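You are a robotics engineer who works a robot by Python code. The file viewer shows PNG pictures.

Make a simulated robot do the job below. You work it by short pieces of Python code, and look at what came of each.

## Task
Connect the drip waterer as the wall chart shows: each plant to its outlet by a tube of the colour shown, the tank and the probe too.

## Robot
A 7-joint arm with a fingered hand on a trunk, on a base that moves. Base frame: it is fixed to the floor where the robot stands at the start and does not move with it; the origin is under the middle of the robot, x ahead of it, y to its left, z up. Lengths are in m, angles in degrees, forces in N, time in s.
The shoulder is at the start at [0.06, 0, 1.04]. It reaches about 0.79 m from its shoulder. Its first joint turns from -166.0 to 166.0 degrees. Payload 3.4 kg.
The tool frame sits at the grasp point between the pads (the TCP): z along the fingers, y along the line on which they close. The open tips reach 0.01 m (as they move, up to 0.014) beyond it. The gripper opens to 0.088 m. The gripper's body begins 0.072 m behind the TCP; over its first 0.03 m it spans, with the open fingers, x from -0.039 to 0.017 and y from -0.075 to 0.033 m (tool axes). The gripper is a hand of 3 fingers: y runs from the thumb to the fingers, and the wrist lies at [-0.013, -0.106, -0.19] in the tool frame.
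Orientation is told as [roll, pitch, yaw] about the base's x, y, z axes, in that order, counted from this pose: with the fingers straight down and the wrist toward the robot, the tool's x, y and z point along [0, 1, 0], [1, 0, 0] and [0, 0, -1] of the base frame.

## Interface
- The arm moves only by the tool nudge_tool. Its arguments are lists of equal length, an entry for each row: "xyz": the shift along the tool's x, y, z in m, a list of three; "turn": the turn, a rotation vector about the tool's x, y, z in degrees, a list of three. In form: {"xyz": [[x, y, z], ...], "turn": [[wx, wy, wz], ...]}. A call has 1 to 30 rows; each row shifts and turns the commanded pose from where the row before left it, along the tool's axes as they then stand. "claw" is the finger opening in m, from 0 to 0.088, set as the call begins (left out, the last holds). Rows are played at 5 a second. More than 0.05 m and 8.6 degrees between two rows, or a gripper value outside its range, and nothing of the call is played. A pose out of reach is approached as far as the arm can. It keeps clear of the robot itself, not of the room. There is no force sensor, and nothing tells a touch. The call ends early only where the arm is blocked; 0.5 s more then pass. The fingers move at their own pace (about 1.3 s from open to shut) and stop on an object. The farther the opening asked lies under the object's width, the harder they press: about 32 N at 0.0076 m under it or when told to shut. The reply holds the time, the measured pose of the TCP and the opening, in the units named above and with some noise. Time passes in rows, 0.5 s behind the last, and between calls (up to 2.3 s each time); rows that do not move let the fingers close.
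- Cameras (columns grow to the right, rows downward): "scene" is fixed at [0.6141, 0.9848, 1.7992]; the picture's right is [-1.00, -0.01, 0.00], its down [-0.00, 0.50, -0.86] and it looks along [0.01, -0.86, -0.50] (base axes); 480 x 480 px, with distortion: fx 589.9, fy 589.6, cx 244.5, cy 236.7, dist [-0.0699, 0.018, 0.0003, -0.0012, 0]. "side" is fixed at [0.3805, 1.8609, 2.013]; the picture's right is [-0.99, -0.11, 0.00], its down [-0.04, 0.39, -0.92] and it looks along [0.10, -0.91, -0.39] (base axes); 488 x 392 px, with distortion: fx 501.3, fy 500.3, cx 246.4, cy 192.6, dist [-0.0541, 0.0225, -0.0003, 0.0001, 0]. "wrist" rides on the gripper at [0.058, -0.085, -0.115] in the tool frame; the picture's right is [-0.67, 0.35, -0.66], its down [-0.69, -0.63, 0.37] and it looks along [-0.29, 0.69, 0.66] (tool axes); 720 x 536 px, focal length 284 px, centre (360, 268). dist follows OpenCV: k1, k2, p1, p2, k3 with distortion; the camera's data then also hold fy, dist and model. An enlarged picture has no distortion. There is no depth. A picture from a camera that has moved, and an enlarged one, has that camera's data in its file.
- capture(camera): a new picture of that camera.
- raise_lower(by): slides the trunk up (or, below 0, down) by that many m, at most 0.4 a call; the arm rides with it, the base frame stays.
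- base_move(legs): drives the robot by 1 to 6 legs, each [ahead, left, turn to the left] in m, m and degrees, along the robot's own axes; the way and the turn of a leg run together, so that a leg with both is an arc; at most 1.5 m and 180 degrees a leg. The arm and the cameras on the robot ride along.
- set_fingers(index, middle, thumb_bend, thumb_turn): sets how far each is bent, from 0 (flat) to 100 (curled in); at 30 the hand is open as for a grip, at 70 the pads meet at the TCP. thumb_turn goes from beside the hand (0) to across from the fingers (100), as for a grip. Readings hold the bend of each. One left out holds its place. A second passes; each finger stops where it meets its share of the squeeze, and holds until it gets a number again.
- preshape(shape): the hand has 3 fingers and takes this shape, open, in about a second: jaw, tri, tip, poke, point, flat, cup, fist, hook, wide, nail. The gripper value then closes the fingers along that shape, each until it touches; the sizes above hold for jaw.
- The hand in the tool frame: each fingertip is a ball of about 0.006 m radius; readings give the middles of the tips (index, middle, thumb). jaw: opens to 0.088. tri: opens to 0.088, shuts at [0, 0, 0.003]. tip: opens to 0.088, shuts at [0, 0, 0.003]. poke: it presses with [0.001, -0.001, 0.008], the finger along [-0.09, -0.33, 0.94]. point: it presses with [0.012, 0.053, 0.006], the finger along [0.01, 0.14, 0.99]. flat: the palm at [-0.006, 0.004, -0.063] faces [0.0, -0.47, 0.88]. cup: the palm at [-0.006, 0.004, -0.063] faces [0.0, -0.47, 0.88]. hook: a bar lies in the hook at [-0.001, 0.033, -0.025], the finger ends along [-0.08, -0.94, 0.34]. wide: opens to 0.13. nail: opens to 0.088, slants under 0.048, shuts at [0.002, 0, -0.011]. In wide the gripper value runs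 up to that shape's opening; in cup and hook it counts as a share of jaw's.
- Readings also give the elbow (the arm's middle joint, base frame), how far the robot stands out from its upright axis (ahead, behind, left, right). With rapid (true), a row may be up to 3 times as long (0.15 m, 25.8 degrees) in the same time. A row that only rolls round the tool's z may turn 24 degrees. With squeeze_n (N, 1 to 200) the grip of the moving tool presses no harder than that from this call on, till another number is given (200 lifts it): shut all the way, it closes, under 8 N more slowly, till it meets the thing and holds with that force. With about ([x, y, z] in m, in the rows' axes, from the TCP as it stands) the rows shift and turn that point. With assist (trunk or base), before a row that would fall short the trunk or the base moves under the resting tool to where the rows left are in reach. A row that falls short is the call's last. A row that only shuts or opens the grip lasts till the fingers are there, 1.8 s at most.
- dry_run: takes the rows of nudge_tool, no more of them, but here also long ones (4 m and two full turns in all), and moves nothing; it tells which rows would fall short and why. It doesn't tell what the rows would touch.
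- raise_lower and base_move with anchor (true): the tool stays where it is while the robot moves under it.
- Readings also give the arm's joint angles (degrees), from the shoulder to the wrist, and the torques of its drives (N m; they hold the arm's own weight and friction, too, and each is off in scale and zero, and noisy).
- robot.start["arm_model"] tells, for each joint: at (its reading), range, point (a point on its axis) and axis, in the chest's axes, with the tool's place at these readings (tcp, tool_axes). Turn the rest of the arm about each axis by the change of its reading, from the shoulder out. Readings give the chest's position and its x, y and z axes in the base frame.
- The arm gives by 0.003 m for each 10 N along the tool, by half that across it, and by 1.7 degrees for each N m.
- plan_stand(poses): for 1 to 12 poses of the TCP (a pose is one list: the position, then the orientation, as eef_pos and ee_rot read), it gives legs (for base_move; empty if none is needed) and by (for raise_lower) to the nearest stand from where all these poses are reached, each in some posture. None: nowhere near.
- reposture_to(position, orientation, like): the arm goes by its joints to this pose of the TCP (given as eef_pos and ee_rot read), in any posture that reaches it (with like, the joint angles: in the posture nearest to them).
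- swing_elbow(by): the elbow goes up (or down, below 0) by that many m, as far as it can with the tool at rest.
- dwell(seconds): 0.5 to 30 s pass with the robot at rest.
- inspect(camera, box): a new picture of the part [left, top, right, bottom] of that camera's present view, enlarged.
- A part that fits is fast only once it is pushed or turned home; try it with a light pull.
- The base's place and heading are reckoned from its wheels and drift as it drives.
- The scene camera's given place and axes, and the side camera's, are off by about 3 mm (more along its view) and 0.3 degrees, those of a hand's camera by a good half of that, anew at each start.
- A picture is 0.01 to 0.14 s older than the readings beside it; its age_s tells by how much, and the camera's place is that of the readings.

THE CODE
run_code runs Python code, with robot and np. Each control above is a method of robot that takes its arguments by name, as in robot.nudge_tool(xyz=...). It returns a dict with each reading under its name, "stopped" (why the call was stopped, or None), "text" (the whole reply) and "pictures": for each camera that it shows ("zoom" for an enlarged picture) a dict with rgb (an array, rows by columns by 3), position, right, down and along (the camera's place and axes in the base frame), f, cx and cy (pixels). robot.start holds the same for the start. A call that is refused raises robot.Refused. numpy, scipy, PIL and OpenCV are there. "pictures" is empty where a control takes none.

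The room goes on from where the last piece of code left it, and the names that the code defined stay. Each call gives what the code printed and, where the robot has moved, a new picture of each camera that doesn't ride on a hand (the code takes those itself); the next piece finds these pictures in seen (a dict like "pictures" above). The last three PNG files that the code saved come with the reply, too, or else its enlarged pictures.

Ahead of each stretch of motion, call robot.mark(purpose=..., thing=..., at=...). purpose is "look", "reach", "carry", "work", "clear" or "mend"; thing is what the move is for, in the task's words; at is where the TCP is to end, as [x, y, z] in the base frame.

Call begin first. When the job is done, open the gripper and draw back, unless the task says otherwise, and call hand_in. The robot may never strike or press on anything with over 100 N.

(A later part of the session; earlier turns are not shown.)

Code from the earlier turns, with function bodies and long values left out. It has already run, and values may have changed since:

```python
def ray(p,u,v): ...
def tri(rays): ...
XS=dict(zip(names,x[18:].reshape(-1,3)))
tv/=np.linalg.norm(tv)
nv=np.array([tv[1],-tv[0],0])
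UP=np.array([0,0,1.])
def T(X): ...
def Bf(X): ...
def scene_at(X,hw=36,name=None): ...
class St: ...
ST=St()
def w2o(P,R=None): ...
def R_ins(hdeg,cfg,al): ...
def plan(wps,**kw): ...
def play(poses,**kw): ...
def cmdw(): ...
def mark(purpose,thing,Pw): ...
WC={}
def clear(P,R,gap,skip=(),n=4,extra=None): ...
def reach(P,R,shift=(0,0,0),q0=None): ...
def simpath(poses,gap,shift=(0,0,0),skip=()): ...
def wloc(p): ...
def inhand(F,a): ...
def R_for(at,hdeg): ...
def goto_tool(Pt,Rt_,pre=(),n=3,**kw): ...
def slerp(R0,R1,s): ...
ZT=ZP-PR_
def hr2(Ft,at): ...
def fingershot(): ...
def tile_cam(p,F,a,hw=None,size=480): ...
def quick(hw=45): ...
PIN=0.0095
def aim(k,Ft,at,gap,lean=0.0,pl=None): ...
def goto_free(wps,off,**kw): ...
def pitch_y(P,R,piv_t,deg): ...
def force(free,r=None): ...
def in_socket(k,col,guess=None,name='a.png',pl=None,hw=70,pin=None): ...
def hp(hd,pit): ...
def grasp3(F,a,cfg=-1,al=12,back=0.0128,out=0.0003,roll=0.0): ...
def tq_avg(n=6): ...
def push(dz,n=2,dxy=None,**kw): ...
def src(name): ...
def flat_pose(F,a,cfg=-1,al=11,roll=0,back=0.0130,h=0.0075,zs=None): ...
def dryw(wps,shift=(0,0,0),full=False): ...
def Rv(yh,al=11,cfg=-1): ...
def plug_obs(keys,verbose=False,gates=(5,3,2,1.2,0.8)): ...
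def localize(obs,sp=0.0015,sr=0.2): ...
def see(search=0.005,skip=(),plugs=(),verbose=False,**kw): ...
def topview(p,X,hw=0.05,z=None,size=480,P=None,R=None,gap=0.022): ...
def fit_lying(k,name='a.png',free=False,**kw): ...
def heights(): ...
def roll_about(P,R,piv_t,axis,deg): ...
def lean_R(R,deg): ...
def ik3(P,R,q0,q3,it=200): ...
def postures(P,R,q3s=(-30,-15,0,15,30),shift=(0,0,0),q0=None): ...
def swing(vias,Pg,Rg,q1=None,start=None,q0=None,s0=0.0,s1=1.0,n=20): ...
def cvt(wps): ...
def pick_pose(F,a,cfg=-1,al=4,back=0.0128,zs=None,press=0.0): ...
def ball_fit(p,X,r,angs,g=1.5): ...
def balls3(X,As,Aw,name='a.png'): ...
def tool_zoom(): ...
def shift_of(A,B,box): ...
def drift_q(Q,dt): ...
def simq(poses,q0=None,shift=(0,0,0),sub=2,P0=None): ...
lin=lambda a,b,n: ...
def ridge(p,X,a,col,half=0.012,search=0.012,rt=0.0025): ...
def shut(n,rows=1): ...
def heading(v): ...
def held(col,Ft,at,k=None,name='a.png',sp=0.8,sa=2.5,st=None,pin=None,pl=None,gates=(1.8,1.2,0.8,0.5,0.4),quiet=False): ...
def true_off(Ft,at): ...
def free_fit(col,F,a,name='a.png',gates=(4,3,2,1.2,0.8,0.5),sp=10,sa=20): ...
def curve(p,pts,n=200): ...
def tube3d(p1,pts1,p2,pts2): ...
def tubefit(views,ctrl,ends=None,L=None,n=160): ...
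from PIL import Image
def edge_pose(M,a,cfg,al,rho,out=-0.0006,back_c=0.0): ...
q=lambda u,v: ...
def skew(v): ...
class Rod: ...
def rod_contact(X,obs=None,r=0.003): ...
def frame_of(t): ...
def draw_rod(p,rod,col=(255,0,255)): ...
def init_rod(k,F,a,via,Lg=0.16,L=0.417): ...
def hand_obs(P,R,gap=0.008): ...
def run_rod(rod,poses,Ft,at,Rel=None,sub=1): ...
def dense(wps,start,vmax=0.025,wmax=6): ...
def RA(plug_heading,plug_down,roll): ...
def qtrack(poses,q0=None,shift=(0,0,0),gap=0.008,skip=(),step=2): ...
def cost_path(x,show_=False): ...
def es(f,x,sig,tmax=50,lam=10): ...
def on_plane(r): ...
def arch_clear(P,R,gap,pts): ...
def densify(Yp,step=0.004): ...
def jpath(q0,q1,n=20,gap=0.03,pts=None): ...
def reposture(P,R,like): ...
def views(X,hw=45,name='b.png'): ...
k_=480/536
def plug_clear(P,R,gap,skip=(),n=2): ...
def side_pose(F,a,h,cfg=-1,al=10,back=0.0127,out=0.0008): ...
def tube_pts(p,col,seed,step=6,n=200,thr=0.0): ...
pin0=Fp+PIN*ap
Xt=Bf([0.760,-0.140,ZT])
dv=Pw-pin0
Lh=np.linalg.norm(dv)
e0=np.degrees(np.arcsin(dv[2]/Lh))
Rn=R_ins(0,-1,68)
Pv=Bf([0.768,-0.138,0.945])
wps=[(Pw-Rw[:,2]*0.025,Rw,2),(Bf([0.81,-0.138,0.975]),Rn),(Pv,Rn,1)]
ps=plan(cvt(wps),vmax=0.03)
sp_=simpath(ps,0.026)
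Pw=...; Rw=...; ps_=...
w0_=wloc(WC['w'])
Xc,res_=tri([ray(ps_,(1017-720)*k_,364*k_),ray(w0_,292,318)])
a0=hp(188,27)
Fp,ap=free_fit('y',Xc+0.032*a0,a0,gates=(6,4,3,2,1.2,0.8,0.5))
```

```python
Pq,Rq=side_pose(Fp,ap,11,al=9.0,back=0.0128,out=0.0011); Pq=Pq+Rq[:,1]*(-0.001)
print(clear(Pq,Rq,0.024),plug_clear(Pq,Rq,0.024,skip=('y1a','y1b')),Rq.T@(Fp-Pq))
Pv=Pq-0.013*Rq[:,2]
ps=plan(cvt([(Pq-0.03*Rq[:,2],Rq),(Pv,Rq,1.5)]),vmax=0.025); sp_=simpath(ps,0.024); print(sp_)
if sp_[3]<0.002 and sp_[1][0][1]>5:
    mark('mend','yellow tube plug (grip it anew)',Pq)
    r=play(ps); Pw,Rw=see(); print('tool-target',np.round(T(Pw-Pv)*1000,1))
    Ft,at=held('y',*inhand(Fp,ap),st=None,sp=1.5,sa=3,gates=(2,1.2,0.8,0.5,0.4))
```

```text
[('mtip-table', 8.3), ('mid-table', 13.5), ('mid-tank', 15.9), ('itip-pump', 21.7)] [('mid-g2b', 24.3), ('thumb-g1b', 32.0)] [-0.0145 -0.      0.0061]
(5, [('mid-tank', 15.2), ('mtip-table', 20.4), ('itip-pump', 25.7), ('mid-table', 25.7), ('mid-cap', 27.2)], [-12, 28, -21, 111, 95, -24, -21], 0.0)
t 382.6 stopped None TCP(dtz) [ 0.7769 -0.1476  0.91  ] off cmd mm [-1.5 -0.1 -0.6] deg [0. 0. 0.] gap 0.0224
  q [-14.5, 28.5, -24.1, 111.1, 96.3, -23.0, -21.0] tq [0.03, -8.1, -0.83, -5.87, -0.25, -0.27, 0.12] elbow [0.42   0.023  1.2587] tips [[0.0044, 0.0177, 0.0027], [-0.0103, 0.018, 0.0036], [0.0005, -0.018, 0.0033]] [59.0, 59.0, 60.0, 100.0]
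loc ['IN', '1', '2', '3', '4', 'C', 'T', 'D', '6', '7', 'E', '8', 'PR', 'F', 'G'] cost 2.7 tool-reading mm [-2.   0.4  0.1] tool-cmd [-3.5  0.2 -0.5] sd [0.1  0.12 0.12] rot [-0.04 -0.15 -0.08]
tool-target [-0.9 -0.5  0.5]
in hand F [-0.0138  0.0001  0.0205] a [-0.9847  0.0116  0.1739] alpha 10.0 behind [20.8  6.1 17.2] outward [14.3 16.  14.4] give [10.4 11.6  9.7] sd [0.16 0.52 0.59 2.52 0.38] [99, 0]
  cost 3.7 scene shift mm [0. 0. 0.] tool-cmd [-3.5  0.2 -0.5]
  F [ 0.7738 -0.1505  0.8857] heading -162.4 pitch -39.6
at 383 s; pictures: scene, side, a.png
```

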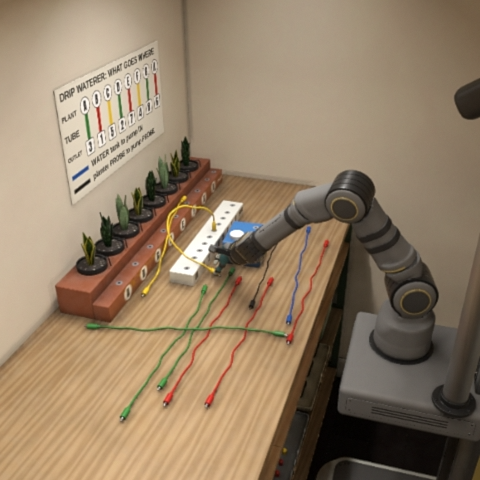

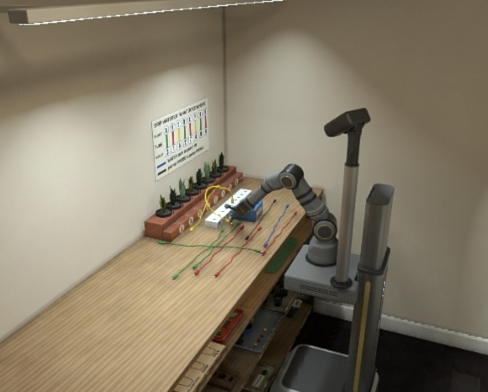

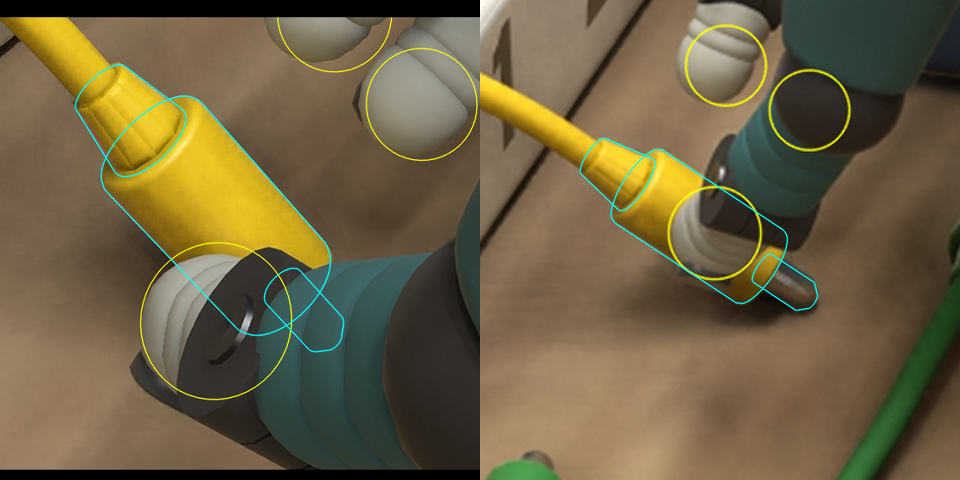

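```python
r=goto_tool(Pq,Rq,n=3)
Pw,Rw=see(); print('tool-target',np.round(T(Pw-Pq)*1000,1))
Fg,ag=inhand(Fp,ap); print('geometric',Fg,ag); true_off(Fg,ag)
Ft,at=held('y',Fg,ag,st=None,sp=1.5,sa=3,gates=(2,1.2,0.8,0.5,0.4)); true_off(Ft,at)
```

```text
t 384.0 stopped None TCP(dtz) [ 0.7847 -0.1479  0.8991] off cmd mm [-1.2 -0.8  0.2] deg [0.3 0.2 0.2] gap 0.0224
  q [-14.2, 31.5, -23.9, 109.1, 95.6, -22.6, -19.2] tq [0.57, -8.27, -0.87, -6.06, -0.14, -0.24, 0.1] elbow [0.4327 0.0244 1.2493] tips [[0.0044, 0.0177, 0.0027], [-0.0103, 0.018, 0.0036], [0.0005, -0.018, 0.0033]] [59.0, 59.0, 60.0, 100.0]
loc ['IN', '1', '2', '3', '4', 'C', 'T', 'D', '6', '7', 'E', '8', 'PR', 'F', 'G'] cost 2.5 tool-reading mm [-1.8  1.2 -0.2] tool-cmd [-3.1  0.4 -0.1] sd [0.09 0.12 0.11] rot [-0.06 -0.12  0.07]
tool-target [0.4 0.2 0.4]
geometric [-0.0151  0.0001  0.0063] [-0.9872 -0.0011  0.1596]
  nominal tips: behind [20.9  6.2 15.9] outward [-0.6  1.8  0.8]
in hand F [-0.0152  0.      0.0063] a [-0.9887 -0.0082  0.1496] alpha 8.6 behind [20.1  5.4 15.8] outward [0.6 1.9 0.6] give [5.  5.6 4.8] sd [0.09 0.4  0.46 1.51 0.22] [114, 0]
  cost 4.6 scene shift mm [0. 0. 0.] tool-cmd [-3.1  0.4 -0.1]
  F [ 0.7733 -0.1501  0.8859] heading -164.1 pitch -38.4
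  nominal tips: behind [21.1  6.3 16. ] outward [-0.3  1.9  0.9]
at 384 s; pictures: scene, side, a.png
```

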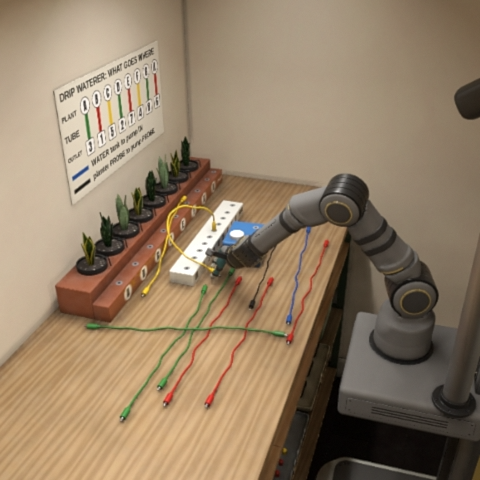

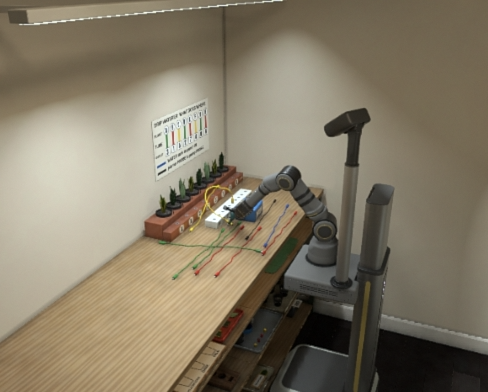

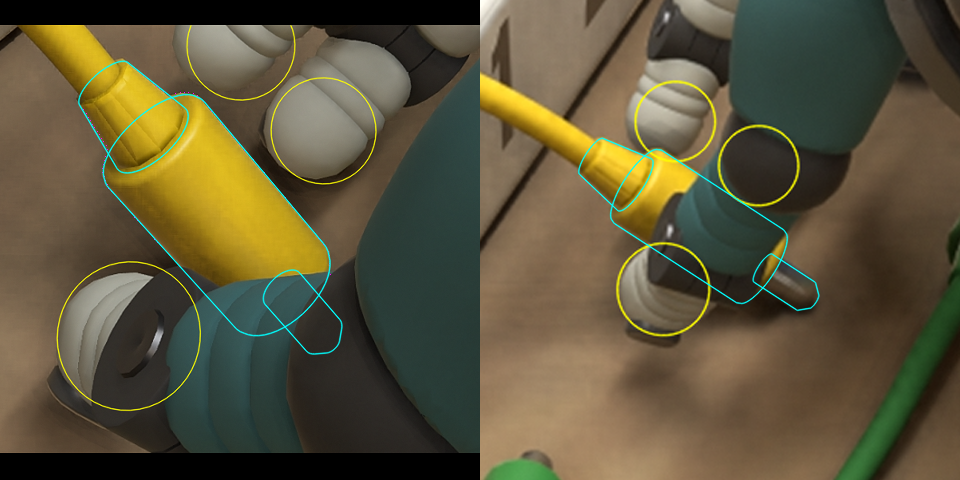

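```python
Pc,Rc=cmdw()
r=play([w2o(Pc+ap*0.0008,Rc)],claw=0.0,squeeze_n=7); shut(12)
Pw,Rw=see(); Fg,ag=inhand(Fp,ap); print('geometric if unmoved',Fg,ag); true_off(Fg,ag)
Ft,at=held('y',Fg,ag,st=2,sp=1.5,sa=4,gates=(3,2,1.2,0.8,0.5,0.4)); true_off(Ft,at)
```

```text
t 385.2 stopped None TCP(dtz) [ 0.7851 -0.1475  0.8973] off cmd mm [-0.2 -0.3 -1.1] deg [0.3 0.2 0.2] gap 0.0091
  q [-14.3, 31.6, -23.9, 109.1, 95.4, -22.5, -18.8] tq [0.13, -8.08, -1.03, -4.79, -0.18, -0.31, 0.09] elbow [0.4327 0.0244 1.2493] tips [[0.005, 0.0097, 0.0039], [-0.0099, 0.01, 0.0024], [0.0001, -0.0109, 0.002]] [66.0, 66.0, 66.0, 100.0]
t 385.9 stopped None TCP(dtz) [ 0.7848 -0.1476  0.8972] off cmd mm [-0.5 -0.3 -1.2] deg [0.3 0.2 0.1] gap 0.0077
  q [-14.3, 31.6, -23.9, 109.1, 95.4, -22.5, -18.8] tq [0.35, -8.61, -0.82, -5.22, -0.16, -0.32, 0.02] elbow [0.4327 0.0244 1.2493] tips [[0.0064, 0.01, 0.0049], [-0.0093, 0.0098, 0.0027], [0.0001, -0.0097, 0.0021]] [66.0, 66.0, 67.0, 100.0]
loc ['IN', '1', '2', '3', 'C', '4', 'T', 'D', '6', '7'] cost 2.6 tool-reading mm [-1.9  1.2  0.6] tool-cmd [-2.4  0.8 -0.6] sd [0.11 0.13 0.15] rot [-0.06 -0.12  0.02]
geometric if unmoved [-0.0146  0.0004  0.0054] [-0.9872 -0.0011  0.1593]
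  nominal tips: behind [20.4  5.7 15.3] outward [-1.4  1.  -0.1]
in hand F [-0.015   0.0001  0.0067] a [-0.983   0.0251  0.1821] alpha 10.5 behind [21.1  6.1 15.9] outward [-2.1  2.9  1.8] give [-1.8 -2.2 -3.8] sd [0.21 0.7  0.69 3.21 0.47] [60, 82]
  cost 2.9 scene shift mm [-0.1 -0.2  0.1] tool-cmd [-2.6  0.6 -0.5]
  F [ 0.7736 -0.1502  0.8847] heading -161.3 pitch -40.0
  nominal tips: behind [21.   6.3 15.9] outward [-0.6  2.1  0.8]
at 386 s; pictures: scene, side, a.png
```

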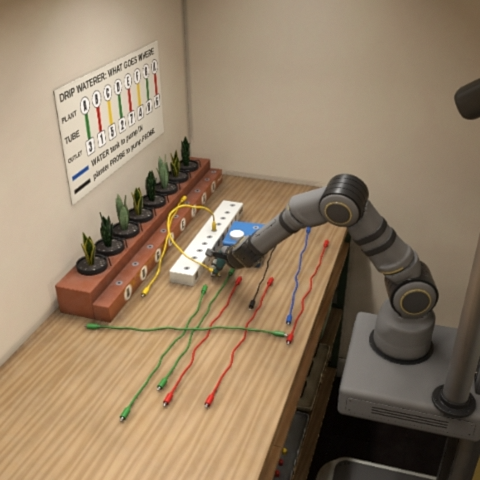

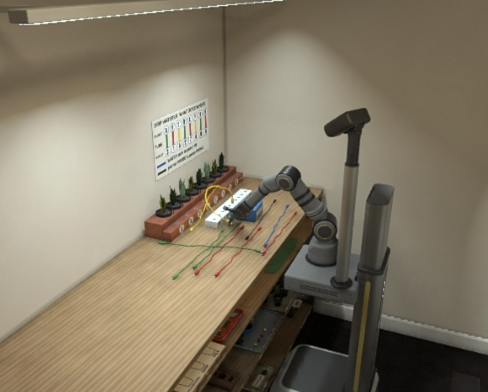

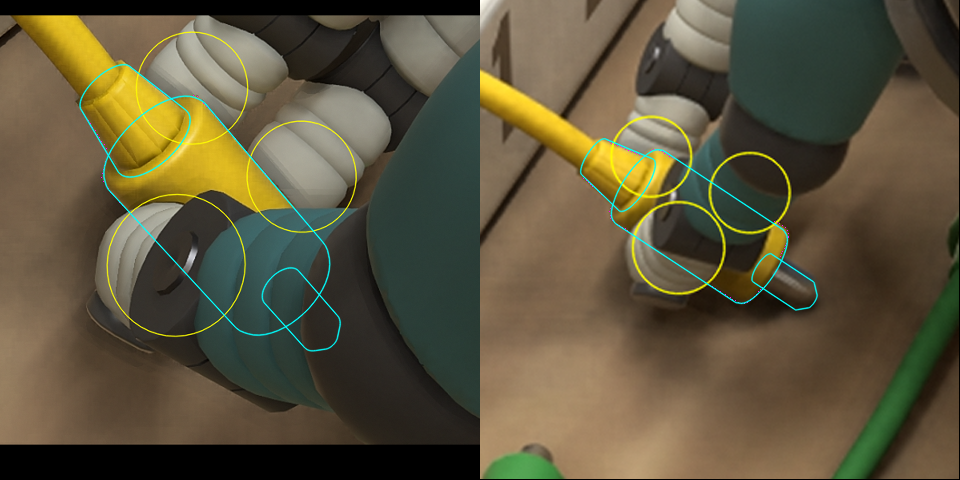

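```python
Pw,Rw=WC['tool']
Rg=R_for(at,3); Pg=XS['C']+UP*0.022-Rg@Ft
mark('carry','yellow tube to plant C',Pg)
wps=[(Pw+UP*0.015,Rw,2),(Bf([0.80,-0.145,0.945]),slerp(Rw,Rg,0.3)),(Bf([0.86,-0.15,0.965]),slerp(Rw,Rg,0.65))]
ps=plan(cvt(wps),vmax=0.025,wmax=5); sp_=simpath(ps,0.008); print(sp_)
if sp_[3]<0.002 and sp_[1][0][1]>3:
    r=play(ps); Pw,Rw=see()
    Ft,at=held('y',Ft,at,st=2.0,sp=1.5,sa=5,gates=(3,2,1.2,0.8,0.5,0.4)); true_off(Ft,at)
```

```text
(10, [('mtip-table', 10.7), ('itip-pump', 15.0), ('mid-table', 15.7), ('mtip-pump', 17.7), ('ttip-pump', 18.0)], [-10, 36, -20, 103, 51, -29, 45], 0.0001)
t 388.4 stopped None TCP(dtz) [ 0.8621 -0.1518  0.9663] off cmd mm [-0.5 -1.3  0.8] deg [-0.1 -0.  -0.2] gap 0.0074
  q [-8.4, 35.5, -19.0, 102.7, 51.7, -29.5, 44.4] tq [0.55, -9.42, -0.62, -6.45, -0.19, -0.9, 0.08] elbow [0.4482 0.0148 1.2386] tips [[0.0064, 0.01, 0.0049], [-0.0093, 0.0098, 0.0027], [0.0011, -0.0099, 0.0017]] [66.0, 66.0, 66.0, 100.0]
loc ['IN', 'B', 'C', 'T', 'D', '7', 'E', '8', 'F', 'PR', 'G'] cost 3.9 tool-reading mm [-2.6  1.  -1.2] tool-cmd [-3.1 -0.3 -0.4] sd [0.13 0.09 0.12] rot [-0.05  0.11  0.08]
in hand F [-0.0149  0.0006  0.0076] a [-0.9792  0.0275  0.2009] alpha 11.6 behind [21.2  6.2 17.2] outward [-1.6  3.7  2.6] give [-2.4 -2.4 -3. ] sd [0.43 0.77 0.59 2.38 2.56] [55, 65]
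  cost 1.1 scene shift mm [-0.5 -0.7 -0. ] tool-cmd [-3.6 -1.  -0.4]
  F [ 0.8589 -0.1529  0.9484] heading -161.1 pitch -73.4
  nominal tips: behind [21.   6.4 16. ] outward [-0.1  2.9  1.4]
at 388 s; pictures: scene, side, a.png
```

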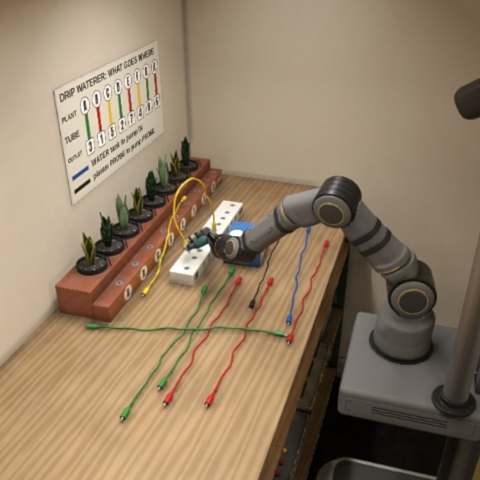

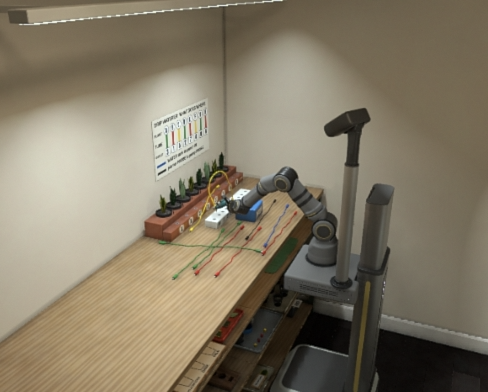

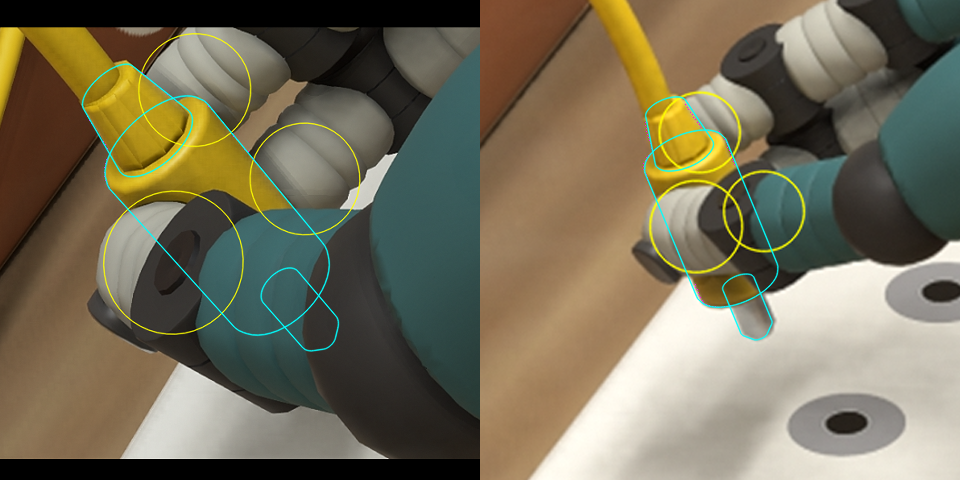

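```python
Ft=np.array([-0.0149,0.0003,0.0071]); at=np.array([-0.981,0.02,0.192]); at/=np.linalg.norm(at)
Rg=R_for(at,3); Pg=XS['C']+UP*(PIN+0.0065)-Rg@Ft
wps=[(Pg+UP*0.014-nv*0.035,Rg),(Pg+UP*0.006,Rg,1),(Pg,Rg,1.5)]
ps=plan(cvt(wps),vmax=0.025,wmax=5); sp_=simpath(ps,0.008); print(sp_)
if sp_[3]<0.002 and sp_[1][0][1]>3:
    r=play(ps); Pw,Rw=see()
    Ft,at=held('y',Ft,at,k='C',st=2.0,sp=1.0,sa=3,gates=(3,2,1.2,0.8,0.5,0.4)); true_off(Ft,at)
    print(src('in_socket'))
```

```text
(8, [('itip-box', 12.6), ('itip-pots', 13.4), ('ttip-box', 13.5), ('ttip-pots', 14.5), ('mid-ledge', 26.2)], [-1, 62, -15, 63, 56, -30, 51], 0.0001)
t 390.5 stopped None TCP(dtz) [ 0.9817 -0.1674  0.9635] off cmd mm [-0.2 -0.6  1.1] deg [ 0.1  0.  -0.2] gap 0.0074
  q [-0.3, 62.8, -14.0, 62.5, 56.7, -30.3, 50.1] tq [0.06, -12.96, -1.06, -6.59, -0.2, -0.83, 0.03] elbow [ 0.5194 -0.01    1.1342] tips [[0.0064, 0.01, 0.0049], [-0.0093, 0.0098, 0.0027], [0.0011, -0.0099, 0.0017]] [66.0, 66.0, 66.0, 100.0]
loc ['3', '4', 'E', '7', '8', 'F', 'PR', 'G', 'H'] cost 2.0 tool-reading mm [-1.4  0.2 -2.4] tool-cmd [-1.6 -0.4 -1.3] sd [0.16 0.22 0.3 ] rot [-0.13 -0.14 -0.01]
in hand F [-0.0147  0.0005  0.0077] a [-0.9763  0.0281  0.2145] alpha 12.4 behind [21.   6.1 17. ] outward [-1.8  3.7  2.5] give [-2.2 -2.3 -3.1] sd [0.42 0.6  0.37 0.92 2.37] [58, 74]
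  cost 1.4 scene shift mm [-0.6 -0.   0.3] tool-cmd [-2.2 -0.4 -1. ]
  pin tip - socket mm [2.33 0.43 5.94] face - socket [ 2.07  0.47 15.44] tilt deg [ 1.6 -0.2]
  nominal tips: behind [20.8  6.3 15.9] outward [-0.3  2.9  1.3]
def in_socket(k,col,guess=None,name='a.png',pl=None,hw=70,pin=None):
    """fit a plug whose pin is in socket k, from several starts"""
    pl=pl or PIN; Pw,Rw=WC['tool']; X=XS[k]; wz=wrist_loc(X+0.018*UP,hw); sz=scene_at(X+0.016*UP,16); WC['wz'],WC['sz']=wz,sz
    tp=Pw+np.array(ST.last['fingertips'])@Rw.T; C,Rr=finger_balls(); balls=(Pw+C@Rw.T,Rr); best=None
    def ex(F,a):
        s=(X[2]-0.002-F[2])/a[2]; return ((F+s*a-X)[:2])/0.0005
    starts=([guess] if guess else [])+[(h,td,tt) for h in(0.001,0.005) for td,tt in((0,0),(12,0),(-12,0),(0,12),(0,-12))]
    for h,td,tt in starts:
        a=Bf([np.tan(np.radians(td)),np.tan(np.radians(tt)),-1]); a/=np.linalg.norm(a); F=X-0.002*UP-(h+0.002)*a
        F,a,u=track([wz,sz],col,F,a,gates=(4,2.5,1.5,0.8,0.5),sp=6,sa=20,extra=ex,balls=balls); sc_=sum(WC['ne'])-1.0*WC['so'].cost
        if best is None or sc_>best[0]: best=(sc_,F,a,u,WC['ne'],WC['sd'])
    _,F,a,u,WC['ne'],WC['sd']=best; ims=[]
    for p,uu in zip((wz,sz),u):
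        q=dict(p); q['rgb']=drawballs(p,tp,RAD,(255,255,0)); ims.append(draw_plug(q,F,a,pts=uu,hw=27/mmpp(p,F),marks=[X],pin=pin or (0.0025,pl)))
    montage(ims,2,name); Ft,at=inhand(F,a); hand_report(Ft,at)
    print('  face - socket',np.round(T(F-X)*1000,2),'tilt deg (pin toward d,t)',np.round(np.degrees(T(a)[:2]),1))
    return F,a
at 390 s; pictures: scene, side, a.png
```

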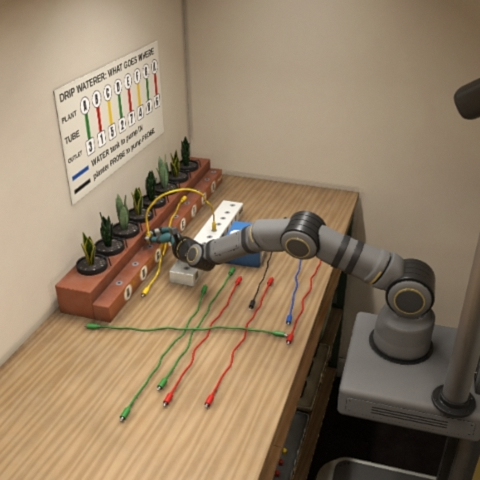

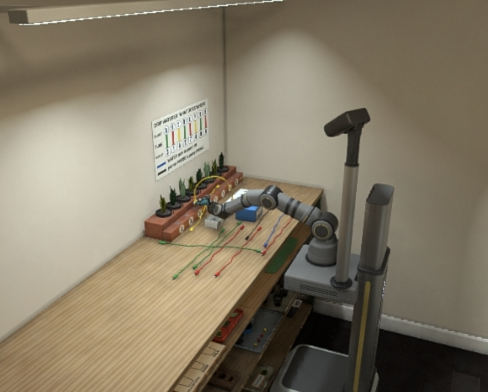

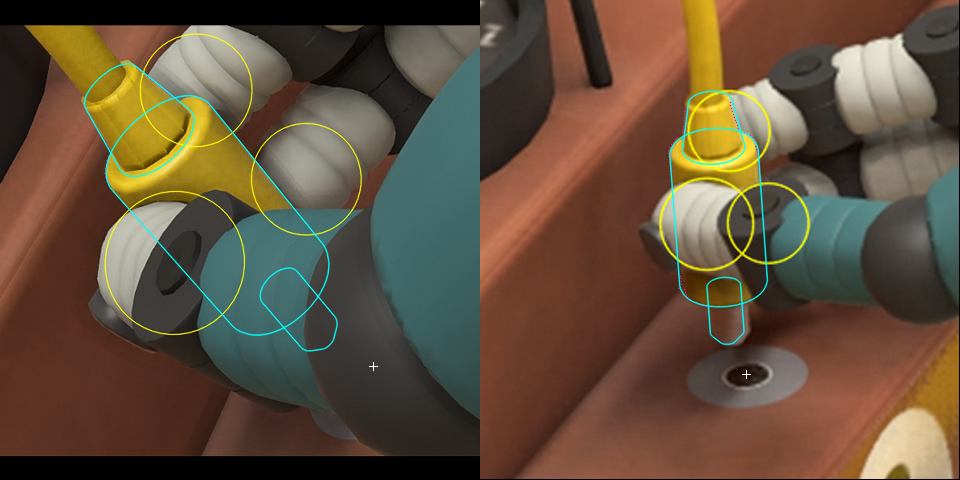

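```python
Pc,Rc=cmdw()
mark('work','yellow tube into plant C',XS['C']-Rg@Ft)
r=play(plan([(Pc+Bf([-0.0017,-0.0002,-0.0045]),Rc,2)]))
Pw,Rw=see()
Ft,at=held('y',Ft,at,k='C',st=2.0,sp=1.0,sa=3,gates=(3,2,1.2,0.8,0.5,0.4)); true_off(Ft,at)
sz=scene_at(XS['C']+UP*0.008,9); Image.fromarray(np.asarray(sz['rgb'])).save('b.png')
```

```text
t 391.7 stopped None TCP(dtz) [ 0.9805 -0.1682  0.958 ] off cmd mm [ 0.3 -1.2  0.1] deg [ 0.1  0.  -0.1] gap 0.0074
  q [-0.3, 63.0, -13.9, 63.0, 55.6, -30.8, 51.3] tq [0.1, -13.01, -0.85, -6.37, -0.22, -0.87, 0.08] elbow [ 0.5194 -0.01    1.1342] tips [[0.0064, 0.01, 0.0049], [-0.0093, 0.0098, 0.0027], [0.0011, -0.0099, 0.0017]] [66.0, 66.0, 66.0, 100.0]
loc ['3', '4'] cost 0.5 tool-reading mm [-1.6  1.1 -1.2] tool-cmd [-1.3 -0.2 -1.1] sd [0.51 0.87 0.89] rot [0.02 0.02 0.02]
in hand F [-0.0147  0.0008  0.008 ] a [-0.9742  0.0375  0.2225] alpha 12.9 behind [20.9  6.1 17.2] outward [-1.7  3.9  2.6] give [-2.3 -2.4 -3. ] sd [0.42 0.6  0.37 0.88 2.32] [58, 71]
  cost 1.1 scene shift mm [-0.9 -0.3  0.3] tool-cmd [-2.2 -0.5 -0.8]
  pin tip - socket mm [ 0.9  -0.17  1.58] face - socket [ 0.58 -0.05 11.07] tilt deg [ 1.9 -0.7]
  nominal tips: behind [20.9  6.3 15.9] outward [-0.2  3.1  1.4]
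at 392 s; pictures: scene, side, a.png, b.png
```

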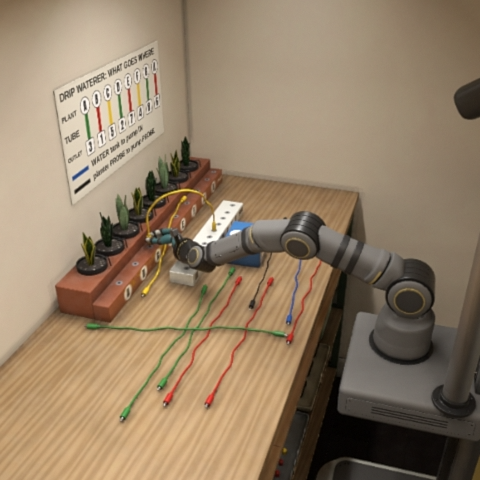

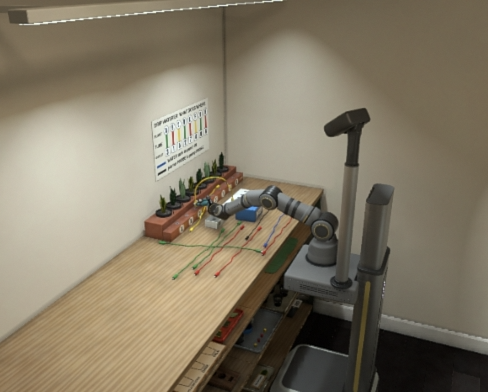

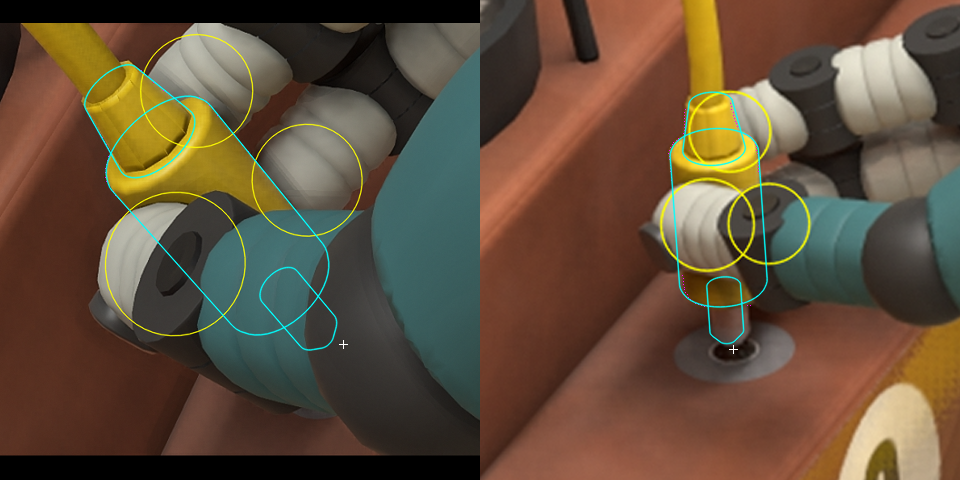

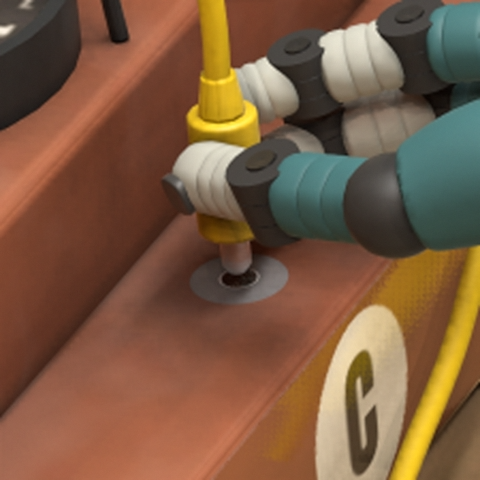

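```python
free=np.array(ST.last['joint torques'])
r=push(0.0057,2,dxy=Bf([-0.0003,0,0])); print(force(free))
r=push(0.0098,3,claw=0.0,squeeze_n=26); print(force(free))
Pw,Rw=see()
F,a=in_socket('C','y')
```

```text
t 393.0 stopped None TCP(dtz) [ 0.9799 -0.1684  0.9534] off cmd mm [ 0.  -1.4  1.2] deg [ 0.  -0.3 -0.2] gap 0.0073
  q [-0.3, 63.6, -13.8, 62.8, 55.3, -31.2, 51.9] tq [-0.19, -10.34, -0.14, -4.76, -0.15, 0.27, -0.12] elbow [ 0.5186 -0.0113  1.1305] tips [[0.0064, 0.01, 0.0049], [-0.0093, 0.0098, 0.0027], [0.0011, -0.0099, 0.0017]] [66.0, 66.0, 66.0, 100.0]
[-2.1  0.   4.2]
t 394.4 stopped None TCP(dtz) [ 0.9798 -0.1701  0.9483] off cmd mm [-0.1 -3.1  5.9] deg [-0.2 -0.5 -0.3] gap 0.0064
  q [-0.1, 64.7, -13.8, 62.2, 54.5, -31.9, 52.9] tq [-1.06, -6.03, 1.38, -0.71, -0.13, 2.15, -0.35] elbow [ 0.5188 -0.013   1.1252] tips [[0.0039, 0.0092, 0.0032], [-0.0084, 0.0095, 0.0033], [0.0014, -0.0089, 0.0019]] [67.0, 66.0, 67.0, 100.0]
[ 5.  -3.   9.8]
loc ['3', '4', 'E', '7', '8', 'PR'] cost 0.8 tool-reading mm [-2.3  1.4 -0.8] tool-cmd [-2.4 -1.7  5.1] sd [0.18 0.28 0.31] rot [-0.04 -0.08  0.12]
in hand F [-0.0126 -0.      0.0069] a [-0.9686 -0.0172  0.2479] alpha 14.4 behind [17.   5.1 14.6] outward [-0.5  2.5  1.4] give [-3.6 -2.8 -4.1] sd [0.08 0.15 0.1  0.43 0.58] [58, 79]
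  face - socket [-0.42 -0.63  3.82] tilt deg (pin toward d,t) [3.9 2.2]
at 394 s; pictures: scene, side, a.png
```

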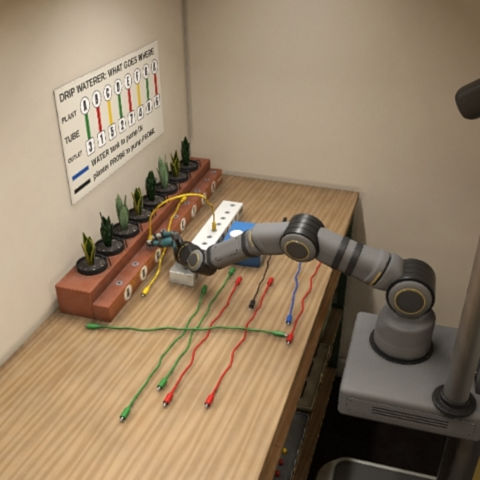

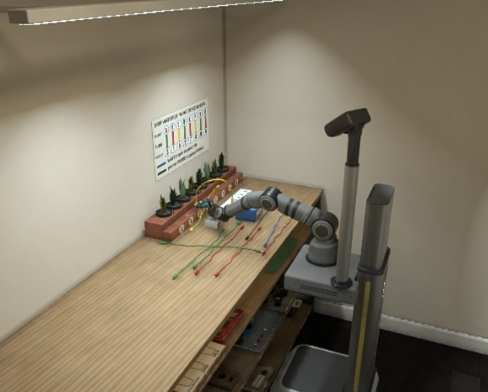

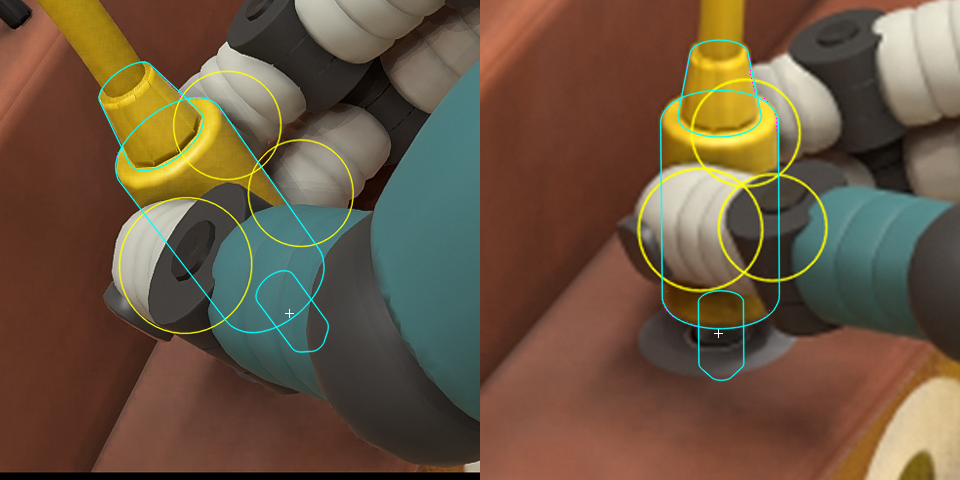

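```python
r=push(0.003,2,dxy=Bf([0.001,0.0012,0]),claw=0.0,squeeze_n=32); print(force(free))
Pw,Rw=see(); print(clear(Pw,Rw,0.008))
F,a=in_socket('C','y')
```

```text
t 395.7 stopped None TCP(dtz) [ 0.9803 -0.1703  0.9484] off cmd mm [-0.7 -4.5  9. ] deg [-0.7 -0.4 -0.3] gap 0.0055
  q [-0.1, 65.3, -13.8, 61.5, 54.7, -32.1, 52.5] tq [-2.04, -4.75, 2.53, 1.16, 0.07, 3.16, -0.38] elbow [ 0.522  -0.011   1.1253] tips [[0.0045, 0.0094, 0.0033], [-0.0119, 0.0097, 0.0035], [0.0001, -0.0093, 0.0022]] [68.0, 67.0, 67.0, 100.0]
[11.7 -6.2 11.2]
loc ['3', '4', 'E'] cost 0.5 tool-reading mm [-1.7  2.  -1.7] tool-cmd [-2.3 -2.5  7.3] sd [0.39 0.31 0.58] rot [-0.04 -0.06 -0.  ]
[('mid-ledge', 0.5), ('flange-pump', 0.7), ('mtip-ledge', 1.1), ('palm-pump', 9.3)]
in hand F [-0.0136 -0.0005  0.0062] a [-0.9734 -0.0021  0.2292] alpha 13.2 behind [18.3  2.3 14.2] outward [-1.4  2.2  0.7] give [-2.6 -2.1 -4.4] sd [0.09 0.15 0.1  0.41 0.63] [67, 77]
  face - socket [-0.21  0.1   2.22] tilt deg (pin toward d,t) [2.9 1. ]
at 396 s; pictures: scene, side, a.png
```

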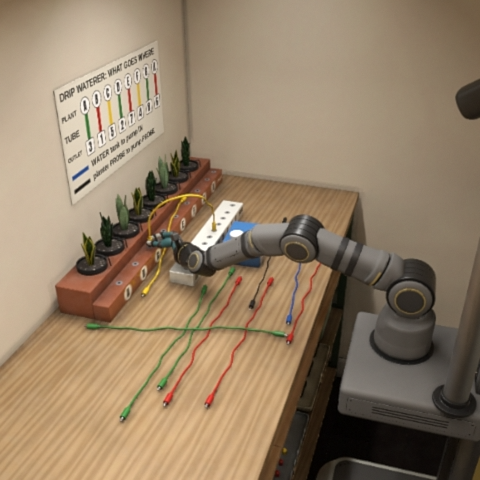

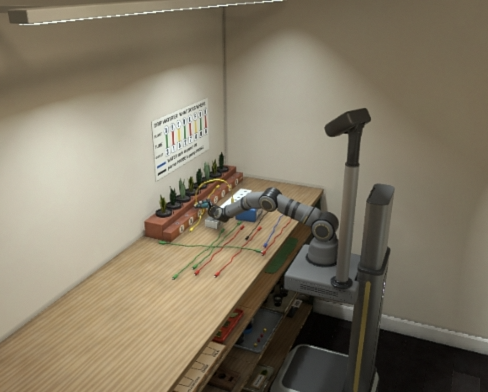

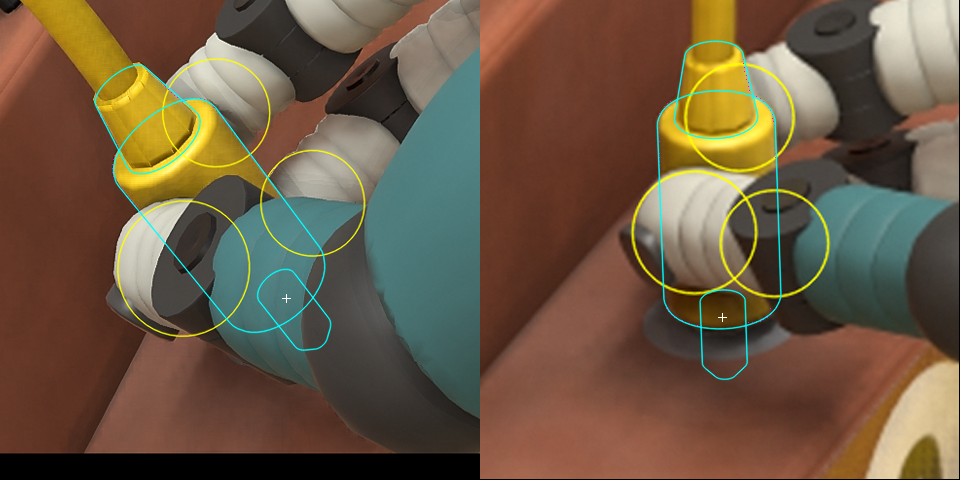

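```python
r=push(-0.0075,2,dxy=Bf([-0.0005,-0.002,0])); print(force(free))
r=push(-0.0035,3,claw=0.02); print(force(free))
Pw,Rw=see(); F,a=in_socket('C','y')
```

```text
t 397.0 stopped None TCP(dtz) [ 0.98   -0.1695  0.9482] off cmd mm [-0.4 -1.7  1.3] deg [-0.1  0.1 -0.1] gap 0.0054
  q [0.0, 64.6, -13.7, 62.1, 55.0, -31.3, 52.0] tq [-0.37, -11.61, 0.05, -5.39, -0.1, 0.27, -0.03] elbow [ 0.5213 -0.0155  1.1255] tips [[0.0045, 0.0094, 0.0033], [-0.0119, 0.0097, 0.0035], [0.0001, -0.0093, 0.0022]] [68.0, 67.0, 67.0, 100.0]
[-1.2 -0.6  2.5]
t 399.1 stopped None TCP(dtz) [ 0.9804 -0.1674  0.9505] off cmd mm [0.1 0.4 0.1] deg [ 0.1 -0.1 -0.1] gap 0.0214
  q [0.0, 64.1, -13.7, 62.3, 55.1, -31.1, 51.9] tq [0.36, -13.08, -0.88, -6.94, -0.21, -0.63, 0.0] elbow [ 0.5206 -0.0106  1.1245] tips [[0.0051, 0.0159, 0.0033], [-0.0091, 0.016, 0.0028], [0.0004, -0.0167, 0.0022]] [61.0, 61.0, 60.0, 100.0]
[-4.8  1.4  0.6]
loc ['3', '4', 'E', '7', '8', 'F', 'PR'] cost 1.1 tool-reading mm [-1.4 -0.4 -1.5] tool-cmd [-1.3  0.  -1.4] sd [0.17 0.24 0.3 ] rot [-0.06 -0.06  0.  ]
in hand F [-0.0161  0.0006  0.0065] a [-0.9787  0.0258  0.2036] alpha 11.8 behind [21.   7.2 17.5] outward [-1.2  2.2  0.8] give [3.4 3.3 3.5] sd [0.1  0.15 0.11 0.39 0.74] [99, 62]
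  face - socket [-0.03 -0.22  1.84] tilt deg (pin toward d,t) [ 0.9 -0.2]
at 399 s; pictures: scene, side, a.png
```

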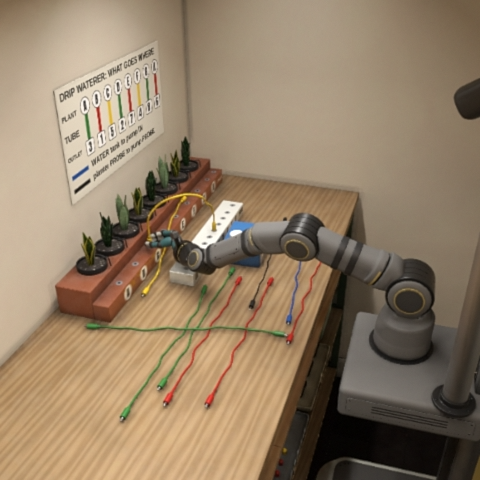

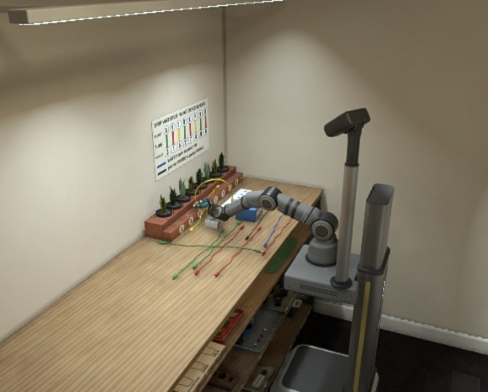

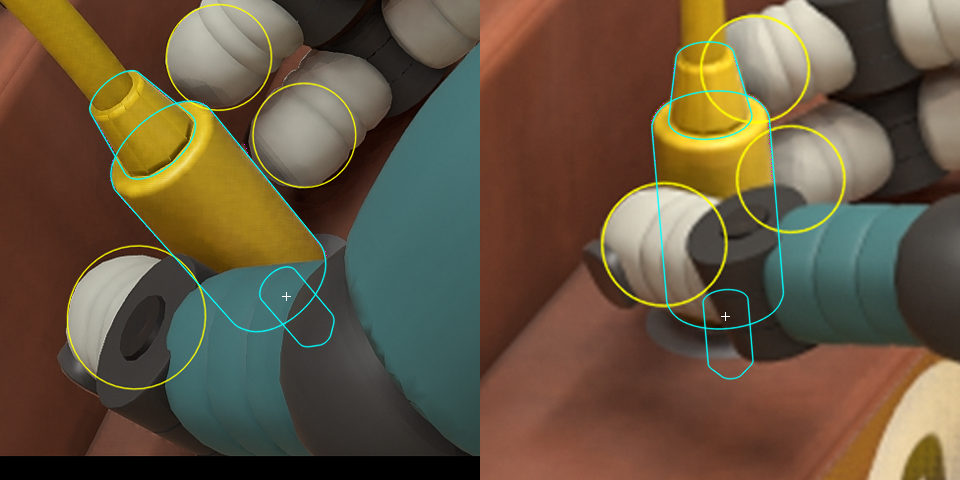

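```python
Pw,Rw=WC['tool']; free=np.array(ST.last['joint torques'])
Pq,Rq=side_pose(F,-UP,3,al=12.5,back=0.0147,out=0.0008); Pq=Pq-Rq[:,1]*0.001
print(np.round(T(Pq-Pw)*1000,1),clear(Pq-UP*0.003,Rq,0.01))
r=goto_tool(Pq,Rq,n=1); shut(26)
r=push(0.0068,3); print(force(free))
Pw,Rw=see(); print(clear(Pw,Rw,0.008)); F,a=in_socket('C','y')
```

```text
[ 0.  -0.2  0.2] [('mid-ledge', 0.5), ('mtip-ledge', 0.6), ('flange-pump', 4.3), ('ttip-ledge', 8.6)]
t 400.1 stopped None TCP(dtz) [ 0.9809 -0.1687  0.9511] off cmd mm [ 0.5 -0.7  0.5] deg [ 0.1 -0.2 -0.2] gap 0.0214
  q [-0.4, 63.9, -14.1, 62.1, 57.1, -30.4, 48.2] tq [-0.05, -13.0, -0.95, -6.98, -0.14, -0.77, -0.04] elbow [ 0.5182 -0.0107  1.1293] tips [[0.0051, 0.0159, 0.0033], [-0.0091, 0.016, 0.0028], [0.0004, -0.0167, 0.0022]] [61.0, 61.0, 60.0, 100.0]
t 401.4 stopped None TCP(dtz) [ 0.9803 -0.1685  0.9514] off cmd mm [-0.1 -0.5  0.8] deg [ 0.  -0.1 -0.3] gap 0.0089
  q [-0.4, 63.8, -14.1, 62.4, 56.9, -30.6, 48.5] tq [0.12, -13.07, -0.66, -6.32, -0.18, -0.76, 0.01] elbow [ 0.5218 -0.0095  1.1273] tips [[0.0048, 0.0091, 0.0026], [-0.009, 0.01, 0.0033], [-0.0006, -0.0103, 0.0023]] [68.0, 67.0, 65.0, 100.0]
t 402.9 stopped None TCP(dtz) [ 0.9802 -0.1697  0.9488] off cmd mm [-0.3 -1.7  5. ] deg [-0.2 -0.4 -0.3] gap 0.0078
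  q [-0.3, 64.4, -14.1, 62.0, 56.2, -31.1, 49.3] tq [-0.33, -7.71, 0.48, -0.74, -0.02, 1.4, -0.28] elbow [ 0.5198 -0.0127  1.1244] tips [[0.0048, 0.0091, 0.0026], [-0.009, 0.01, 0.0033], [0.0005, -0.0096, 0.0025]] [68.0, 67.0, 65.0, 100.0]
[17.5 -5.1  5.8]
loc ['3', '4', 'E', '7', '8', 'F', 'PR', 'G', 'H'] cost 1.2 tool-reading mm [-2.1  1.3 -1. ] tool-cmd [-2.4 -0.4  3.9] sd [0.16 0.23 0.28] rot [-0.05 -0.15  0.11]
[('mid-ledge', 2.2), ('mtip-ledge', 2.2), ('flange-pump', 4.8), ('ttip-ledge', 10.2)]
in hand F [-0.0149 -0.0003  0.0075] a [-0.9617  0.0201  0.2734] alpha 15.9 behind [20.1  6.7 16.4] outward [-0.7  2.4  0.6] give [-2.6 -1.8 -4.3] sd [0.08 0.15 0.11 0.41 0.57] [53, 72]
  face - socket [-0.19 -0.38  1.54] tilt deg (pin toward d,t) [ 3.8 -1.2]
at 403 s; pictures: scene, side, a.png
```

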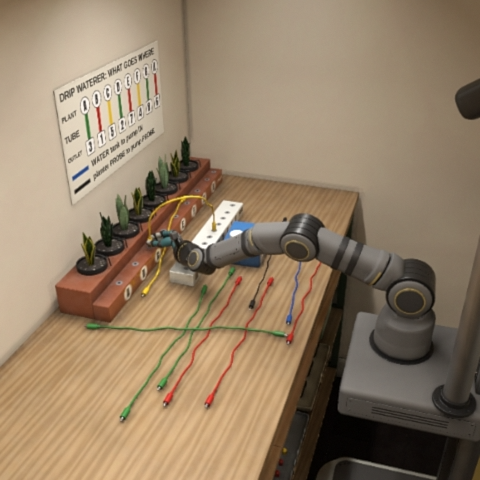

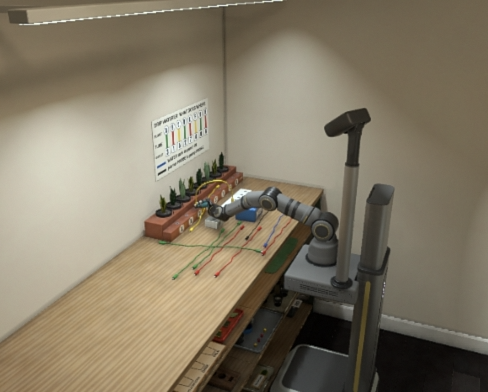

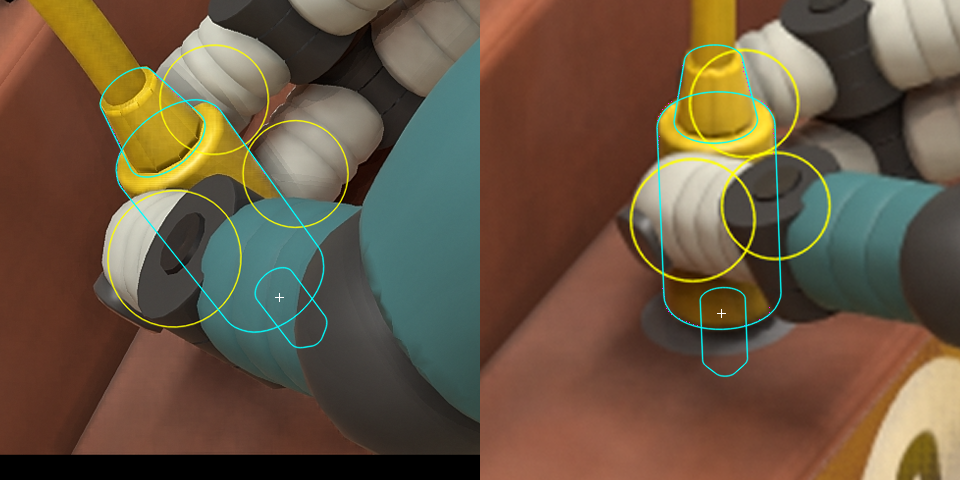

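```python
r=push(0.0012,3,dxy=Bf([0.0022,0.0003,0])); print(force(free))
Pw,Rw=see(); print(clear(Pw,Rw,0.008)); F,a=in_socket('C','y')
```

```text
t 404.2 stopped None TCP(dtz) [ 0.9814 -0.1704  0.9489] off cmd mm [-1.2 -2.6  6.3] deg [-0.3 -0.4 -0.4] gap 0.0079
  q [-0.2, 65.0, -14.0, 61.1, 57.0, -30.9, 48.5] tq [-0.38, -7.17, 0.96, -2.17, -0.01, 1.74, -0.35] elbow [ 0.5214 -0.014   1.1261] tips [[0.0048, 0.0091, 0.0026], [-0.0085, 0.0085, 0.0025], [0.0005, -0.0096, 0.0025]] [68.0, 68.0, 65.0, 100.0]
[ 4.5 -2.3  8.2]
loc ['3', '4', '7', '8'] cost 0.3 tool-reading mm [-1.9  2.6 -1.4] tool-cmd [-3.1 -0.   4.9] sd [0.48 0.77 0.85] rot [-0.03  0.02  0.01]
[('mid-ledge', 1.9), ('mtip-ledge', 2.0), ('flange-pump', 4.9), ('ttip-ledge', 10.0)]
in hand F [-0.0146 -0.0005  0.006 ] a [-0.9678  0.0498  0.2469] alpha 14.3 behind [19.2  6.4 16. ] outward [-1.5  1.9 -0.3] give [-1.8 -3.  -5. ] sd [0.1  0.17 0.12 0.4  0.62] [57, 66]
  face - socket [-0.08  0.44  1.91] tilt deg (pin toward d,t) [ 2.2 -3. ]
at 404 s; pictures: scene, side, a.png
```

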